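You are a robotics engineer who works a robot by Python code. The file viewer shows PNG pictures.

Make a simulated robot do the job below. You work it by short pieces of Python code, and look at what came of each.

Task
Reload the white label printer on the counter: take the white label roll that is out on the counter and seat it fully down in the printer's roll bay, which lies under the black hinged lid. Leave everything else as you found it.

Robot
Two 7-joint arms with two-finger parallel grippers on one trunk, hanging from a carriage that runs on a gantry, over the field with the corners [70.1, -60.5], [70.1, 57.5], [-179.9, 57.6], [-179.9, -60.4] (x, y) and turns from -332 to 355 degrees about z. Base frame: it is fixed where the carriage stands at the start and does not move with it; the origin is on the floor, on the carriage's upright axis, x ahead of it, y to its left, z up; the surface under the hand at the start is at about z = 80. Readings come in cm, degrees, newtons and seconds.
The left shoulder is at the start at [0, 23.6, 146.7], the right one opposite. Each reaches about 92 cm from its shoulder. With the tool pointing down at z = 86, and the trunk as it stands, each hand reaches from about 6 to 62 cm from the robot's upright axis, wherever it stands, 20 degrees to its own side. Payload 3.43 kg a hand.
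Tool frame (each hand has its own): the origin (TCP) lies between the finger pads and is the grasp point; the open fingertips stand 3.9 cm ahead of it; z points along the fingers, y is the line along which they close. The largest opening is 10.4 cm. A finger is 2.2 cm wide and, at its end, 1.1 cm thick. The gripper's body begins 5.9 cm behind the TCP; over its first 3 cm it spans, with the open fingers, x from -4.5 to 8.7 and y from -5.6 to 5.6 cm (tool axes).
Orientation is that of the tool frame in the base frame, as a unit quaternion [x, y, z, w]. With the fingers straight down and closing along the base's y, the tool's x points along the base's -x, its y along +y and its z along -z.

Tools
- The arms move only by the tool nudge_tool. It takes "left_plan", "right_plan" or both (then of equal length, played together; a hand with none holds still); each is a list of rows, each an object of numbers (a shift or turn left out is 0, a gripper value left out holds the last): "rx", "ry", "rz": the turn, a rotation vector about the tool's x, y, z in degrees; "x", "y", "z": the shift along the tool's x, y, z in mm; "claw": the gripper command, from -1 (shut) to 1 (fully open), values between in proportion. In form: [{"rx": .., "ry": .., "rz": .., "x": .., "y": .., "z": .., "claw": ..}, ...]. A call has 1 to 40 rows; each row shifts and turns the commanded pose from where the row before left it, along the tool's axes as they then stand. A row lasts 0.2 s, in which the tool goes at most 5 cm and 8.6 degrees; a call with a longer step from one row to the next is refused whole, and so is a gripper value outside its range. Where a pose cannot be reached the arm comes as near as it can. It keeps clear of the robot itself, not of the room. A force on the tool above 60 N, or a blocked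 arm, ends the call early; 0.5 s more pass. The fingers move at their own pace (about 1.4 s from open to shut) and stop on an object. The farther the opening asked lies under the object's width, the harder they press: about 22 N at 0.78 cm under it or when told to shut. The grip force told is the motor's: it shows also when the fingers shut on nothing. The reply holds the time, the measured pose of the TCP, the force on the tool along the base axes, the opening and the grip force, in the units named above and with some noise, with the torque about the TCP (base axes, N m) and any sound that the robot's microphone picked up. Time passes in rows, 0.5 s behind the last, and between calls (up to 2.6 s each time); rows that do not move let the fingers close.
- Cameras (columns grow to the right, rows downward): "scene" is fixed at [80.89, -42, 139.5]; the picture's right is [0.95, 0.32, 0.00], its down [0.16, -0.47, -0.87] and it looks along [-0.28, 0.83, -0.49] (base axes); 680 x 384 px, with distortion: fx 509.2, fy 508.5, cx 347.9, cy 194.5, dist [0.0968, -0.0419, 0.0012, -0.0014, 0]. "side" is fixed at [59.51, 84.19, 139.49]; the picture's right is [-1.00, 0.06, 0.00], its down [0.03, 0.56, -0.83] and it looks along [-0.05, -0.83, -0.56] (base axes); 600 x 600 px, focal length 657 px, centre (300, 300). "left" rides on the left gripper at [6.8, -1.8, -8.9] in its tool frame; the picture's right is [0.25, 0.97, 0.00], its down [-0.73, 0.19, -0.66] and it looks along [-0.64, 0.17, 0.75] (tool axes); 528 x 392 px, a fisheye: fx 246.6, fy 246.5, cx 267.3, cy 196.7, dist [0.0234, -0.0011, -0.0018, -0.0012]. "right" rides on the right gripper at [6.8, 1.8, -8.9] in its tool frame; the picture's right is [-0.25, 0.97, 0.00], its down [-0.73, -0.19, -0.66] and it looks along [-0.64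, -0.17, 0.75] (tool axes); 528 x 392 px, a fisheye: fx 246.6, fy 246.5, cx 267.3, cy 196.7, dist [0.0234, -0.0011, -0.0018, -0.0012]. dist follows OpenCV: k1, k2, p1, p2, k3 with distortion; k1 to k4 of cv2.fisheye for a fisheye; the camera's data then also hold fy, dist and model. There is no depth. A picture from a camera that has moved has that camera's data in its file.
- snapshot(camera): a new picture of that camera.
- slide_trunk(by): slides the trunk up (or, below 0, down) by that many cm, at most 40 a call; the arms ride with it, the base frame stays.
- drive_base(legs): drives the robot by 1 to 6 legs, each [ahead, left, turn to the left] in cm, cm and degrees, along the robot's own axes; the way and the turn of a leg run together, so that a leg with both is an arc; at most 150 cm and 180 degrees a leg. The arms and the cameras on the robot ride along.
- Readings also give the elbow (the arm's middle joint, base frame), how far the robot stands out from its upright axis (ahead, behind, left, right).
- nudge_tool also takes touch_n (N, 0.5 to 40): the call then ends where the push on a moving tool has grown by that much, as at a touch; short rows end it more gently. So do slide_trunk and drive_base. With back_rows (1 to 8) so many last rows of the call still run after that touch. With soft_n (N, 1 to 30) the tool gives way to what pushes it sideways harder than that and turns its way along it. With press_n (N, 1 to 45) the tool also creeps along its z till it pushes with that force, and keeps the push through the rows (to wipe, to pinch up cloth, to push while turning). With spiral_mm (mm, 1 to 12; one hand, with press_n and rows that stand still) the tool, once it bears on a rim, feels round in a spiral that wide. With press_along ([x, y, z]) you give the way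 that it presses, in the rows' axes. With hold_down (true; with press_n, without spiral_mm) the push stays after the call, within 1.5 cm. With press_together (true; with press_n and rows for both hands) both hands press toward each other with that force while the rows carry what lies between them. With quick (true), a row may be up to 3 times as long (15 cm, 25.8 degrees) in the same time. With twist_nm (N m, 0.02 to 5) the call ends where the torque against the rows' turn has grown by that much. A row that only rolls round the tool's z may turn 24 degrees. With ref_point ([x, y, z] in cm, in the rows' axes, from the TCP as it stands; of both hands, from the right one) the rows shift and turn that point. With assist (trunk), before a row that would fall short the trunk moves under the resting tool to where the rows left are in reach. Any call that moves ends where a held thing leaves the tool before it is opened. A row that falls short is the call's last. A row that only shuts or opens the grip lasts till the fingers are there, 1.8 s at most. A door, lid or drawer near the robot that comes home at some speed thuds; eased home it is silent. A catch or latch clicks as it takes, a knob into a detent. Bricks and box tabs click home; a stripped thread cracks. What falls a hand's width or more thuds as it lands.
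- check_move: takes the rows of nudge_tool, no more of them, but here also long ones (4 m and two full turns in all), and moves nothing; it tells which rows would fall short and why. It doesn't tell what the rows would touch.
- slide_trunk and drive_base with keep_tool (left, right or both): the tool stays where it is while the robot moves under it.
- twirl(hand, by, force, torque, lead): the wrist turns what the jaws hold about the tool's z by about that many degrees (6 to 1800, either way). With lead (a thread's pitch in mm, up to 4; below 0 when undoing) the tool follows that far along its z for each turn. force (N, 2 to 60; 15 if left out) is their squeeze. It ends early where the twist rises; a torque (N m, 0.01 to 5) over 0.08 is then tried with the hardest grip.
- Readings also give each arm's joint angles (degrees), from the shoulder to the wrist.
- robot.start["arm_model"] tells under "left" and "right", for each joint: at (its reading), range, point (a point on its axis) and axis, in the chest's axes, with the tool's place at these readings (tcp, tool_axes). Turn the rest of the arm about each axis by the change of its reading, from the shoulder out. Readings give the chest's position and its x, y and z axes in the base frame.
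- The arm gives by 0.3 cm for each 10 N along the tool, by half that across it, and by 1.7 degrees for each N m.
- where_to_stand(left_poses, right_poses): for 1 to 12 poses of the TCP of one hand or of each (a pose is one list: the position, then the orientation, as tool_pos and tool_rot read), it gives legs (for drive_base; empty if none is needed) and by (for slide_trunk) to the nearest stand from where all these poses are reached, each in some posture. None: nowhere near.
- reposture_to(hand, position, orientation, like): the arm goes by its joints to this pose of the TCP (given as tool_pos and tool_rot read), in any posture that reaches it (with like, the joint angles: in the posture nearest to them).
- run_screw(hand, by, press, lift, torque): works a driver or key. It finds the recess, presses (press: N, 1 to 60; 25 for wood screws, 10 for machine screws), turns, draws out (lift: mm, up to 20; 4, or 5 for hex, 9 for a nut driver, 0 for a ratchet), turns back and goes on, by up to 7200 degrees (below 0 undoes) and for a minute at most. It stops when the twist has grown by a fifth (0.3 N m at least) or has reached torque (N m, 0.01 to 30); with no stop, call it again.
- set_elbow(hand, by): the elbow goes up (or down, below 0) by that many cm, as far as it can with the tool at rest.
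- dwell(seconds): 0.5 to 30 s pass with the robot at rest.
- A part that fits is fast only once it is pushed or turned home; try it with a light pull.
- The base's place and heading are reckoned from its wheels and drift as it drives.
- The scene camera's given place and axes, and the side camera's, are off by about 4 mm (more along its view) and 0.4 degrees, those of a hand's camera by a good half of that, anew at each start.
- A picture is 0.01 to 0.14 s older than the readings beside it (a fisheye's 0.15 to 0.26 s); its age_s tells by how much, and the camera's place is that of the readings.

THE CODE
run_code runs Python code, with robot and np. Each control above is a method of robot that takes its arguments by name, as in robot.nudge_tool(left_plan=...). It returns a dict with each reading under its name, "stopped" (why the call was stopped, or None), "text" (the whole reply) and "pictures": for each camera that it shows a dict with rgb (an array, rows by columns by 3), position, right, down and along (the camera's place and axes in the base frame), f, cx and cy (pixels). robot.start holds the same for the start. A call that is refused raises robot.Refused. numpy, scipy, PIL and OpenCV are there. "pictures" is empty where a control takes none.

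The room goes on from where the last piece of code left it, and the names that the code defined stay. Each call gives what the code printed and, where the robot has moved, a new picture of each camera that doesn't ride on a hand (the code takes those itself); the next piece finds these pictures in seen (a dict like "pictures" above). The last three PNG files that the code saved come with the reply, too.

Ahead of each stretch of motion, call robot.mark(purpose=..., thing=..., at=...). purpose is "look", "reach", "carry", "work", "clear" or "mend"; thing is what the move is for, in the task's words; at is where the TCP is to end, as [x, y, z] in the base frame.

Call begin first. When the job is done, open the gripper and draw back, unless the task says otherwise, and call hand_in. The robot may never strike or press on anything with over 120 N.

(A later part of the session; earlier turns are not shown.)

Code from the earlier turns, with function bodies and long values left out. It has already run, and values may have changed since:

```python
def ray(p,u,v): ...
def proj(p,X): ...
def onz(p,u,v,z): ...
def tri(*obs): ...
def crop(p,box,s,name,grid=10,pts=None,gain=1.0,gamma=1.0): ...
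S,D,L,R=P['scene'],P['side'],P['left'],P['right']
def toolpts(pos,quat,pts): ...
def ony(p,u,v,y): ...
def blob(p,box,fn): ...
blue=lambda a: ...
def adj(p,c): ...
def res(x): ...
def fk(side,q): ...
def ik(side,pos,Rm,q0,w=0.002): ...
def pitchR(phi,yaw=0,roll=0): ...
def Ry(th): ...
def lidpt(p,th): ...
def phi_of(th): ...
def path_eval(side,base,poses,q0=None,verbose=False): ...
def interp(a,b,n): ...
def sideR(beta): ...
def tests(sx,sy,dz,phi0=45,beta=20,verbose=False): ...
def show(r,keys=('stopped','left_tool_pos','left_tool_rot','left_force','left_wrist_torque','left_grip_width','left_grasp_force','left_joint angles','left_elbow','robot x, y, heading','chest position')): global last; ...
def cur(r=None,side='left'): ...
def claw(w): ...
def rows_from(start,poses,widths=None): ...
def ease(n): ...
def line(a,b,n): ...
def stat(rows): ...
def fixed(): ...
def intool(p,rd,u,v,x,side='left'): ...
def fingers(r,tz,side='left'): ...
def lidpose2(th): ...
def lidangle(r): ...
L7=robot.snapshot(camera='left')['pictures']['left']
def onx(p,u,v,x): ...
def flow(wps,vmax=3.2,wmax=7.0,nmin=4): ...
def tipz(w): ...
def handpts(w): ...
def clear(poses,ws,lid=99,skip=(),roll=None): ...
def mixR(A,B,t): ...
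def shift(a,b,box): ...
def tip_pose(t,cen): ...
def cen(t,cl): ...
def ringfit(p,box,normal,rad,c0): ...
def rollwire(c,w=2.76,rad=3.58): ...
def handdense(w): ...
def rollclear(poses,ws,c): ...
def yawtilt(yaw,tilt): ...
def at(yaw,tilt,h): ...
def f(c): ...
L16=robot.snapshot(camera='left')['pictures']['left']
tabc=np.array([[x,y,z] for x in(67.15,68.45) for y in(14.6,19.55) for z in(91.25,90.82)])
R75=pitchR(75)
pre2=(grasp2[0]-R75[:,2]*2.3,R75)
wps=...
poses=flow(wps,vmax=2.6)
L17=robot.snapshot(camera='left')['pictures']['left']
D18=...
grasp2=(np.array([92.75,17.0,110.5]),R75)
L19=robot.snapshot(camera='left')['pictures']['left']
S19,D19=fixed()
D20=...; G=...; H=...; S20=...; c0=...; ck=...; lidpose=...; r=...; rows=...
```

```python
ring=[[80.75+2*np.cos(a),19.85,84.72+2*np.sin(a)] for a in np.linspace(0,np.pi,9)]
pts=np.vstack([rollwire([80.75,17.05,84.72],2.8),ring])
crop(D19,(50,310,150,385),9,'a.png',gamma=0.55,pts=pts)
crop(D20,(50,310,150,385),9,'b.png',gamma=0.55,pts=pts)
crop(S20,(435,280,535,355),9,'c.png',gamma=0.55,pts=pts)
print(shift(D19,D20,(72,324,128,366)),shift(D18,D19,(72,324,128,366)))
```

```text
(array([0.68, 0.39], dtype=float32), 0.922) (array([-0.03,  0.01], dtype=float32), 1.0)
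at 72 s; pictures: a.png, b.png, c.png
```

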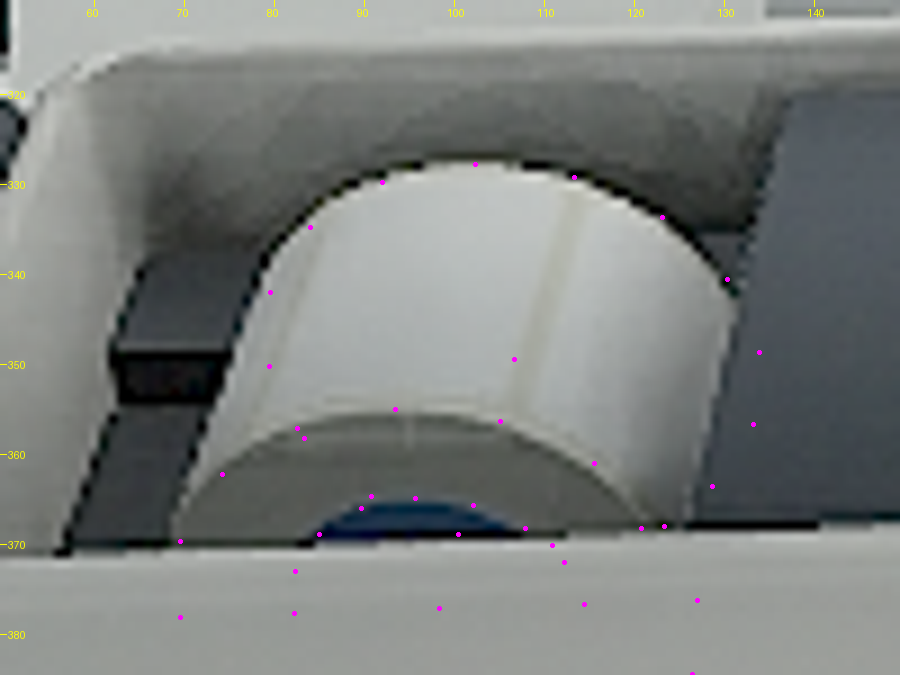

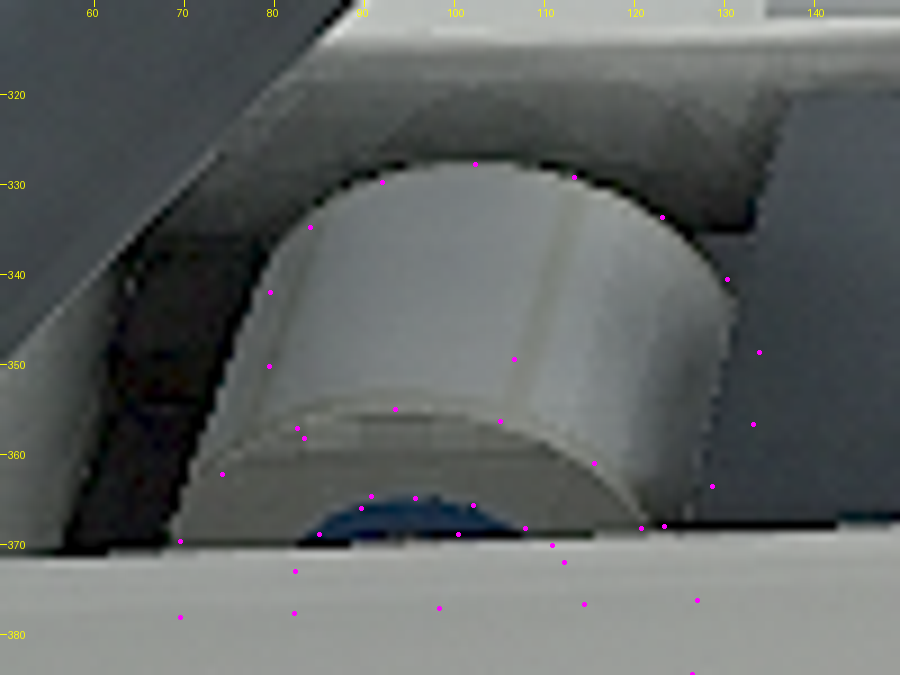

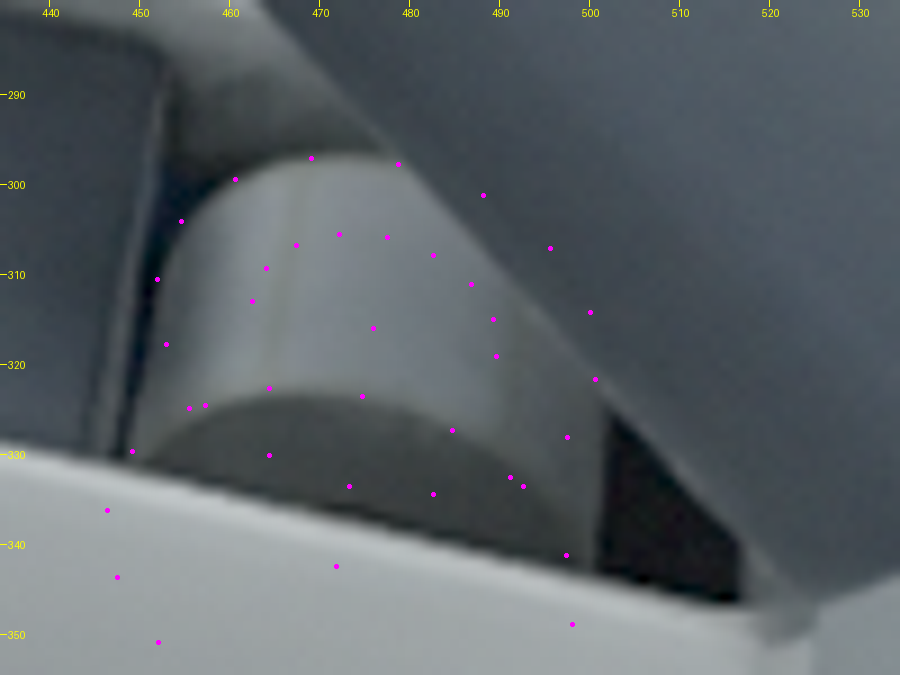

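```python
def lidpose3(th):
    p,Rm=lidpose(th); u=lidpt(G,th)-H; u[1]=0; u/=np.linalg.norm(u); k=np.clip((45-th)/10,0,1)
    return p+k*(u*0.06+np.array([0,-0.12,0])),Rm
ths=45-39*ease(13)
rows=rows_from(lidpose(45),[lidpose3(t) for t in ths]); stat(rows)
r=robot.nudge_tool(left_plan=rows); show(r,('stopped','left_tool_pos','left_force','left_grip_width'))
if r['stopped'] is None:
    rows=rows_from(lidpose3(6),[lidpose3(t) for t in(5,4,3.1,2.3,1.6,1.0,0.5,0,-0.4,-0.8,-1.2,-1.6,-2.0)])
    r=robot.nudge_tool(left_plan=rows,touch_n=3.5); print(r['text']); last=r; print(lidpose3(0)[0])
L21=robot.snapshot(camera='left')['pictures']['left']; S21,D21=fixed()
crop(L21,(150,60,400,280),4,'a.png',grid=20,gamma=0.7)
crop(D21,(0,270,260,450),5,'b.png',gamma=0.7)
print('lid edge shift',shift(D,D21,(25,345,150,385)),shift(S,S21,(400,310,535,360)))
```

```text
13 rows; max step 13.7 mm 0.9 deg
stopped None
left_tool_pos [66.09, 16.89, 94.87]
left_force [-2.4, -2.9, 0.3]
left_grip_width 4.98
clock: 77.4
left_tool_pos: [65.78, 16.99, 92.99]
left_tool_rot: [0.0, 0.946, 0.0, 0.325]
left_force: [-1.2, -3.7, 0.7]
left_wrist_torque: [0.02, -0.08, -0.02]
left_grip_width: 4.98
left_grasp_force: 13.6
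left_joint angles: [42.5, -35.1, 27.4, 113.7, 155.5, 80.5, 159.6]
left_elbow: [15.58, 18.73, 103.29]
right_tool_pos: [41.41, -30.94, 98.41]
right_tool_rot: [0.382, 0.924, 0.0, 0.0]
right_force: [-0.4, 0.2, -0.3]
right_wrist_torque: [0.01, -0.04, -0.03]
right_grip_width: 10.4
right_grasp_force: 0.0
right_joint angles: [-28.0, 34.2, -12.0, 95.1, 108.5, 161.0, 136.5]
right_elbow: [7.63, -20.71, 106.02]
left joints allow a turn about the tool's z of: [330.0, -10.0]
trunk travel left (down, up): [-34.2, 29.8]
robot x, y, heading: [6.27, 1.34, -45.0]
stands out: [53.9, 15.7, 57.1, 33.2]
chest position: [6.5, 1.43, 132.75]
chest axes: [[0.7088, -0.7054, 0.0002], [0.7054, 0.7088, -0.0004], [0.0001, 0.0005, 1.0]]
heard: click
stopped in row 9 (left hand): the force on the tool changed by as much as was asked; the commanded pose now lies on the row's line, as far along as the tool got
[65.68659458 16.96       92.87437444]
lid edge shift (array([-0.57, -0.12], dtype=float32), 0.994) (array([ 0.34, -0.06], dtype=float32), 0.995)
at 77 s; pictures: scene, side, a.png, b.png
```

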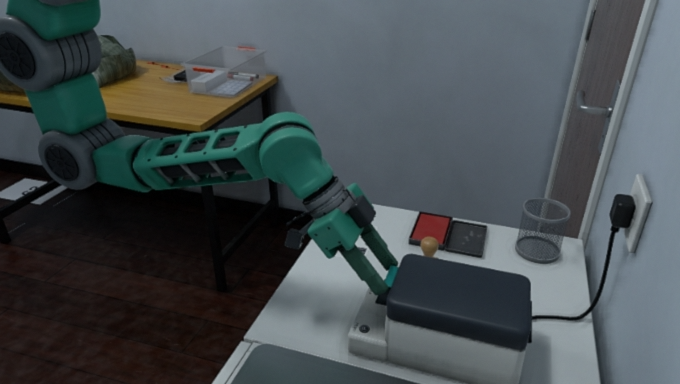

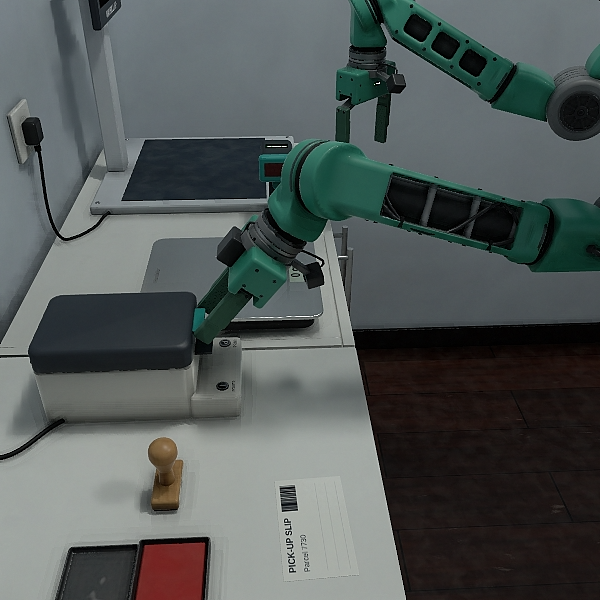

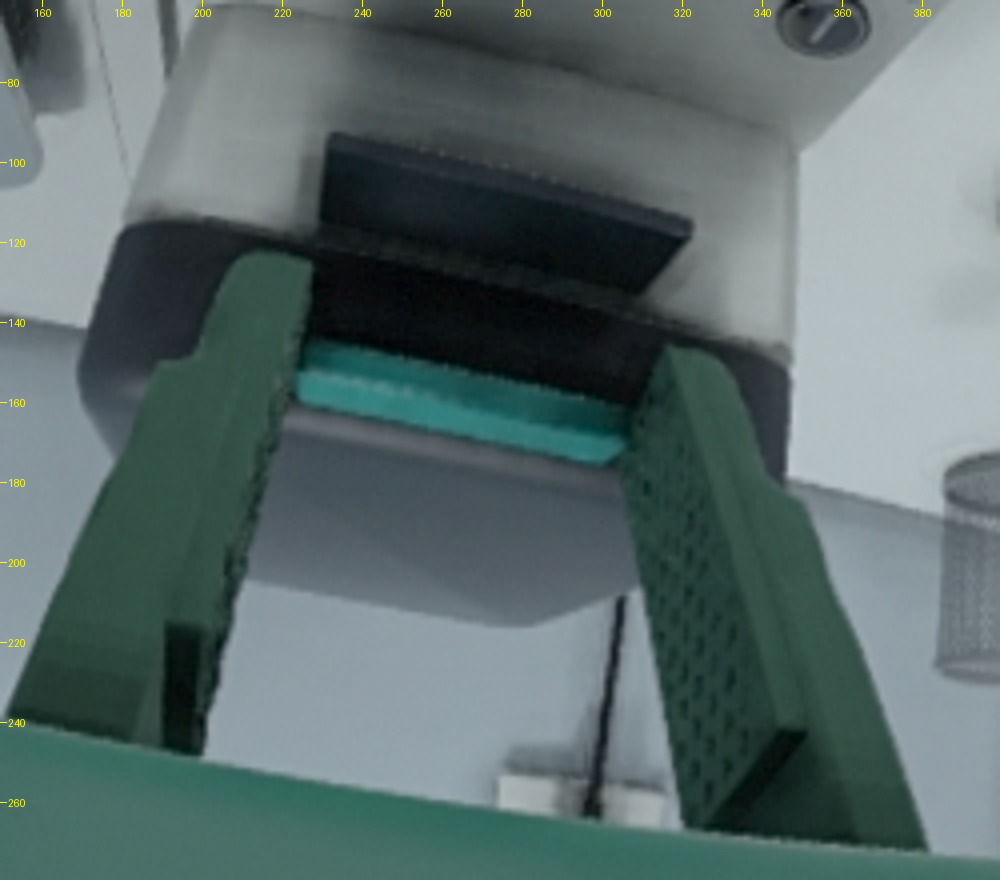

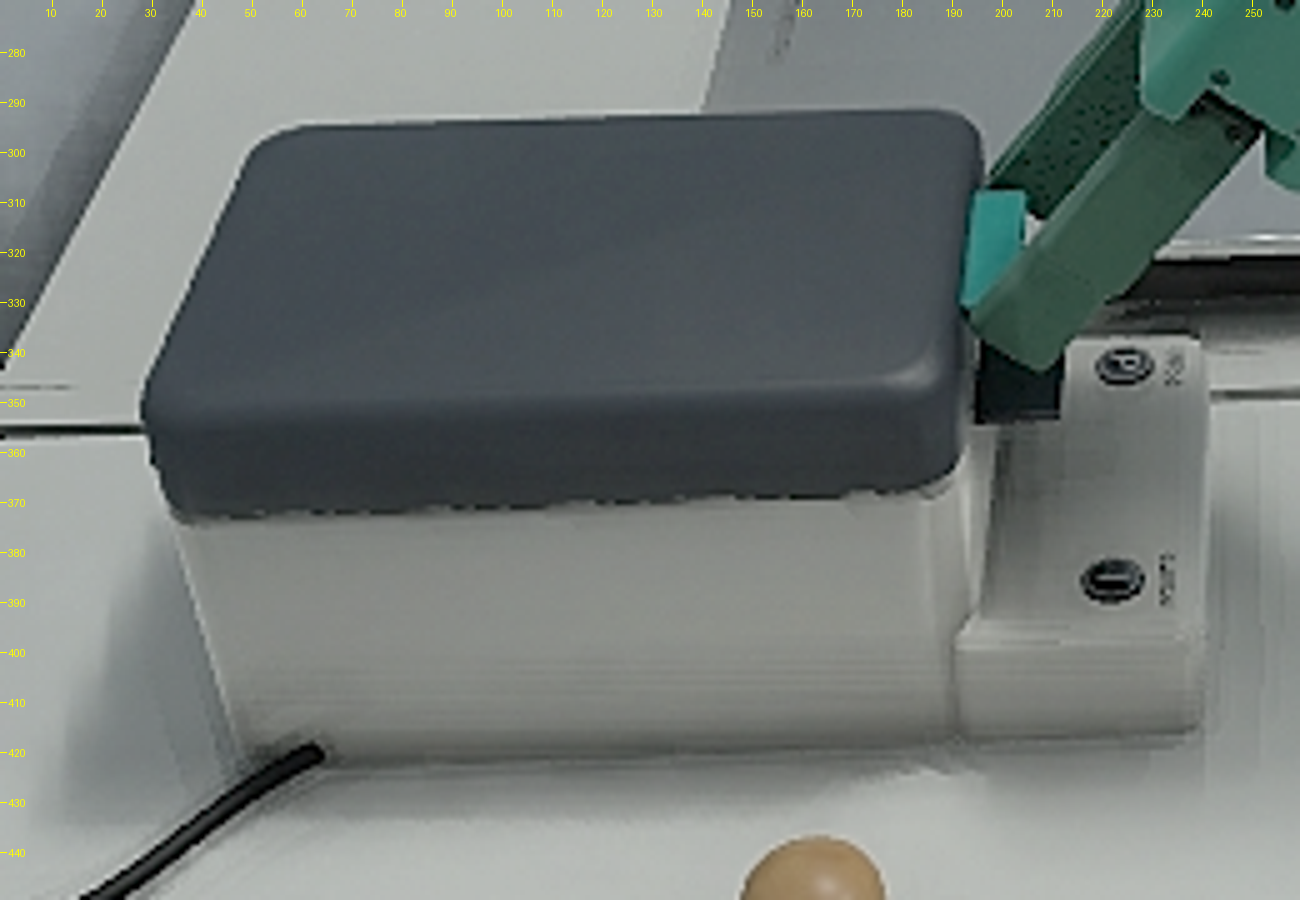

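```python
c0=(cur(r)[0],pitchR(52))
end=(np.array([56.5,17.5,105.5]),pitchR(68))
poses=flow([c0,(c0[0]-c0[1][:,2]*3.5,pitchR(54)),end],vmax=2.4)
ws=list(np.linspace(6.0,10.4,len(poses)))
rows=rows_from(c0,poses,ws); stat(rows)
ck=robot.check_move(left_plan=rows)['text']; print(ck)
robot.mark(purpose='clear',thing='black hinged lid',at=[float(v) for v in end[0]])
r=robot.nudge_tool(left_plan=[dict(claw=claw(5.7))]+rows); print(r['text']); last=r
L22=robot.snapshot(camera='left')['pictures']['left']; S22,D22=fixed()
for nm,box in dict(barcode=(274,483,302,515),stamp=(140,432,190,515),power=(210,375,240,400),tab=(185,300,215,340),lid=(25,345,150,385),pad=(60,535,215,595)).items():
    print(nm,shift(D,D22,box))
crop(L22,(0,0,528,392),2,'a.png',grid=0,gamma=0.8)
crop(D22,(0,220,400,600),3,'b.png',grid=0,gamma=0.8)
```

```text
9 rows; max step 21.6 mm 2.5 deg
every row is in reach
clock: 80.4
left_tool_pos: [56.45, 17.7, 105.41]
left_tool_rot: [-0.001, 0.981, -0.001, 0.192]
left_force: [0.1, -0.1, -0.5]
left_wrist_torque: [0.01, 0.0, -0.03]
left_grip_width: 10.36
left_grasp_force: 0.0
left_joint angles: [43.7, -47.2, 50.1, 123.6, 131.5, 131.7, 133.0]
left_elbow: [15.55, 18.52, 105.83]
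right_tool_pos: [41.41, -30.89, 98.47]
right_tool_rot: [0.382, 0.924, 0.0, 0.0]
right_force: [-0.2, 0.2, 0.2]
right_wrist_torque: [0.0, 0.03, -0.03]
right_grip_width: 10.4
right_grasp_force: 0.1
right_joint angles: [-28.0, 34.2, -12.0, 95.1, 108.5, 161.0, 136.5]
right_elbow: [7.63, -20.71, 106.02]
left joints allow a turn about the tool's z of: [310.0, -40.0]
trunk travel left (down, up): [-34.2, 29.8]
robot x, y, heading: [6.27, 1.34, -45.0]
stands out: [53.9, 17.5, 52.8, 33.2]
chest position: [6.51, 1.47, 132.75]
chest axes: [[0.7088, -0.7054, 0.0], [0.7054, 0.7088, 0.0], [0.0, 0.0, 1.0]]
barcode (array([ 0.38, -0.17], dtype=float32), 0.927)
stamp (array([-0.05, -0.03], dtype=float32), 0.993)
power (array([-0.23, -0.31], dtype=float32), 0.867)
tab (array([-0.56, -0.09], dtype=float32), 0.99)
lid (array([-0.57, -0.11], dtype=float32), 0.995)
pad (array([-0.02, -0.02], dtype=float32), 0.996)
at 80 s; pictures: scene, side, a.png, b.png
```

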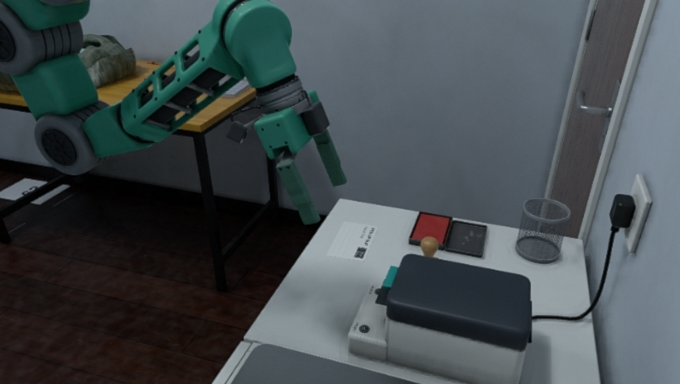

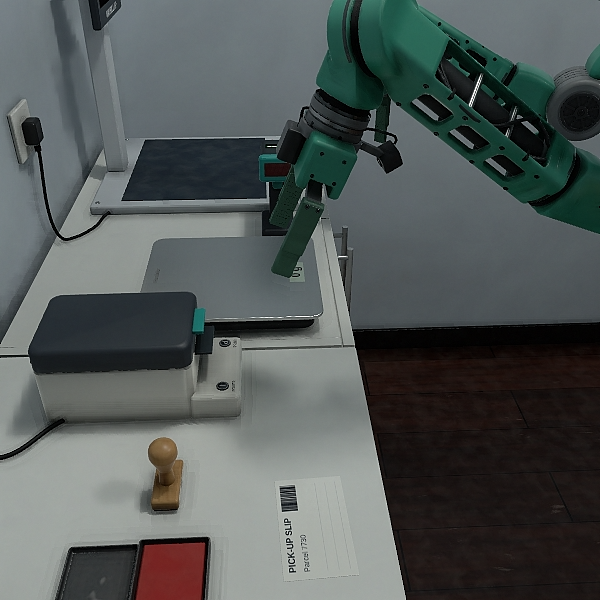

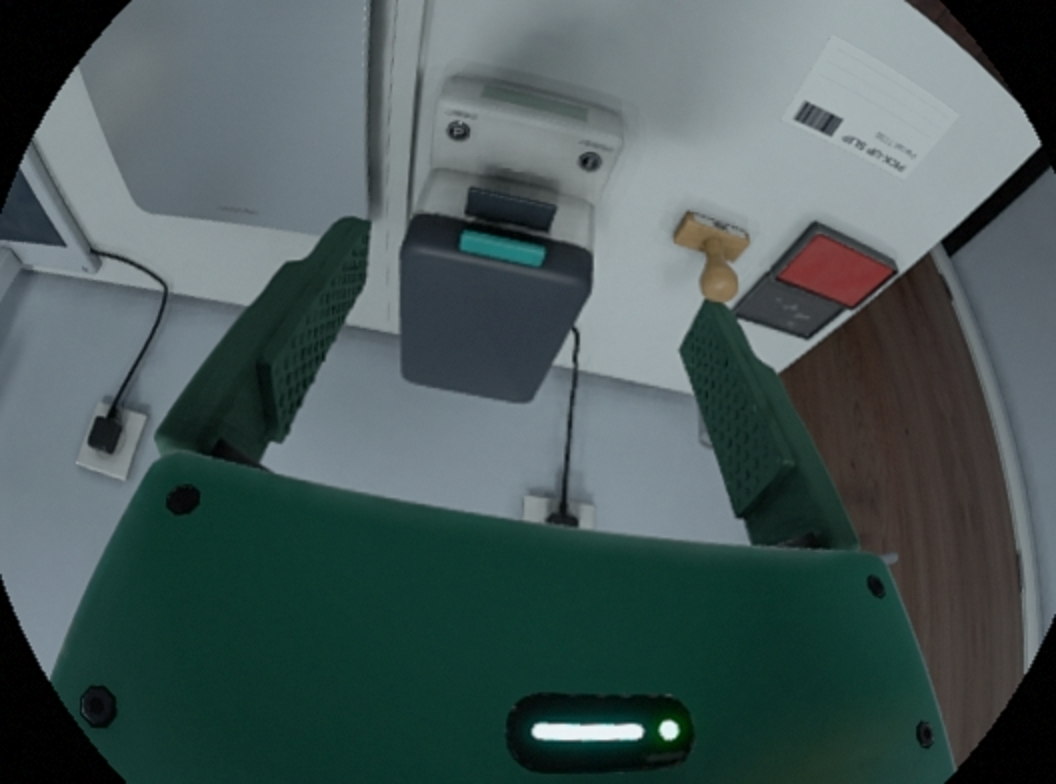

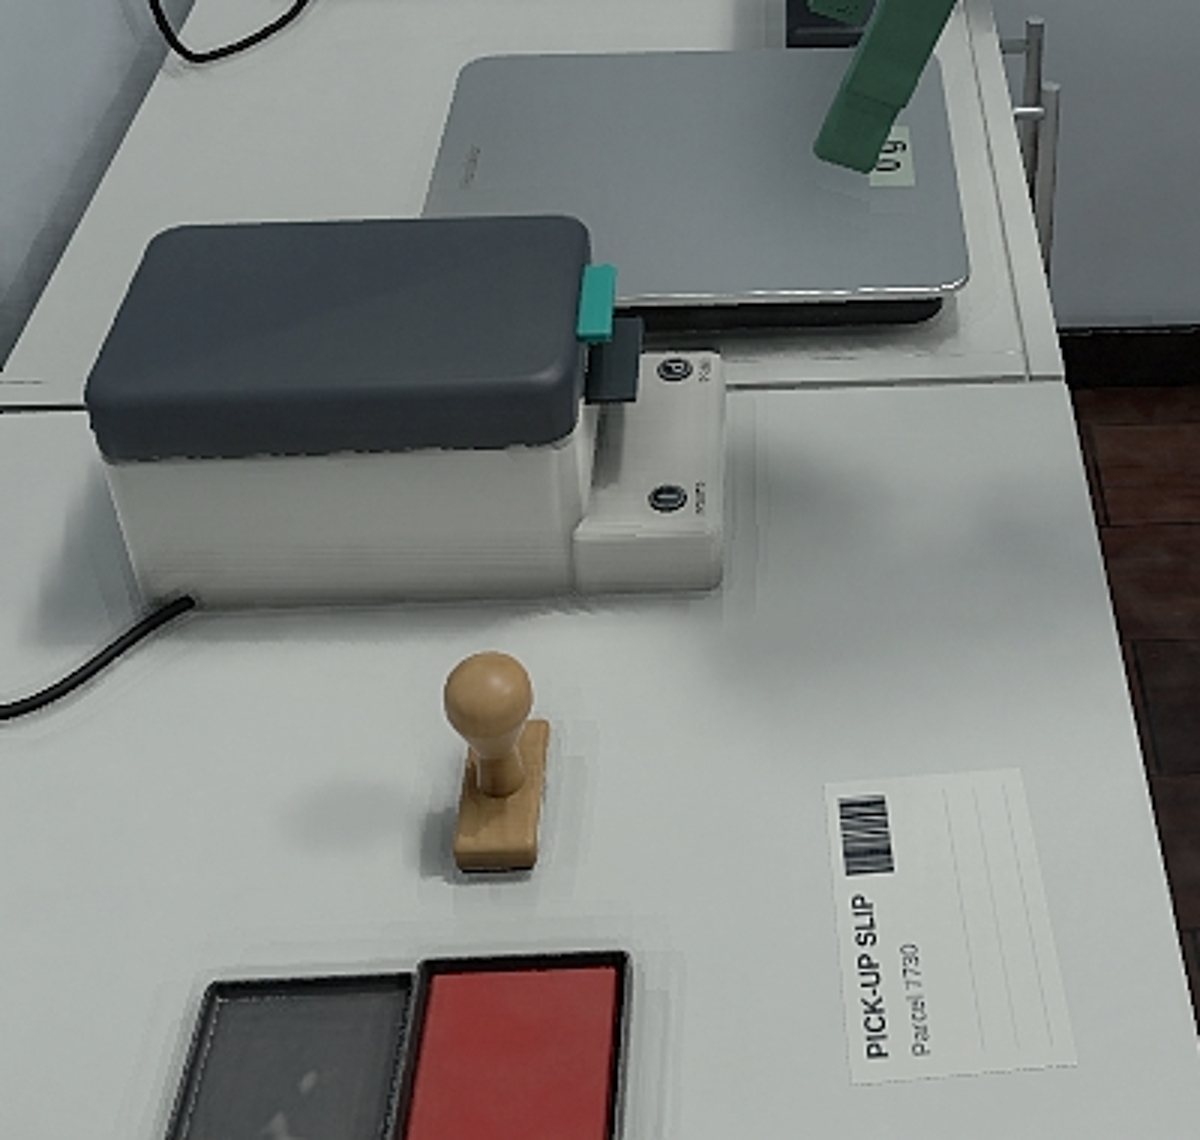

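Request:
hand_in()

```text
Handed in.
```

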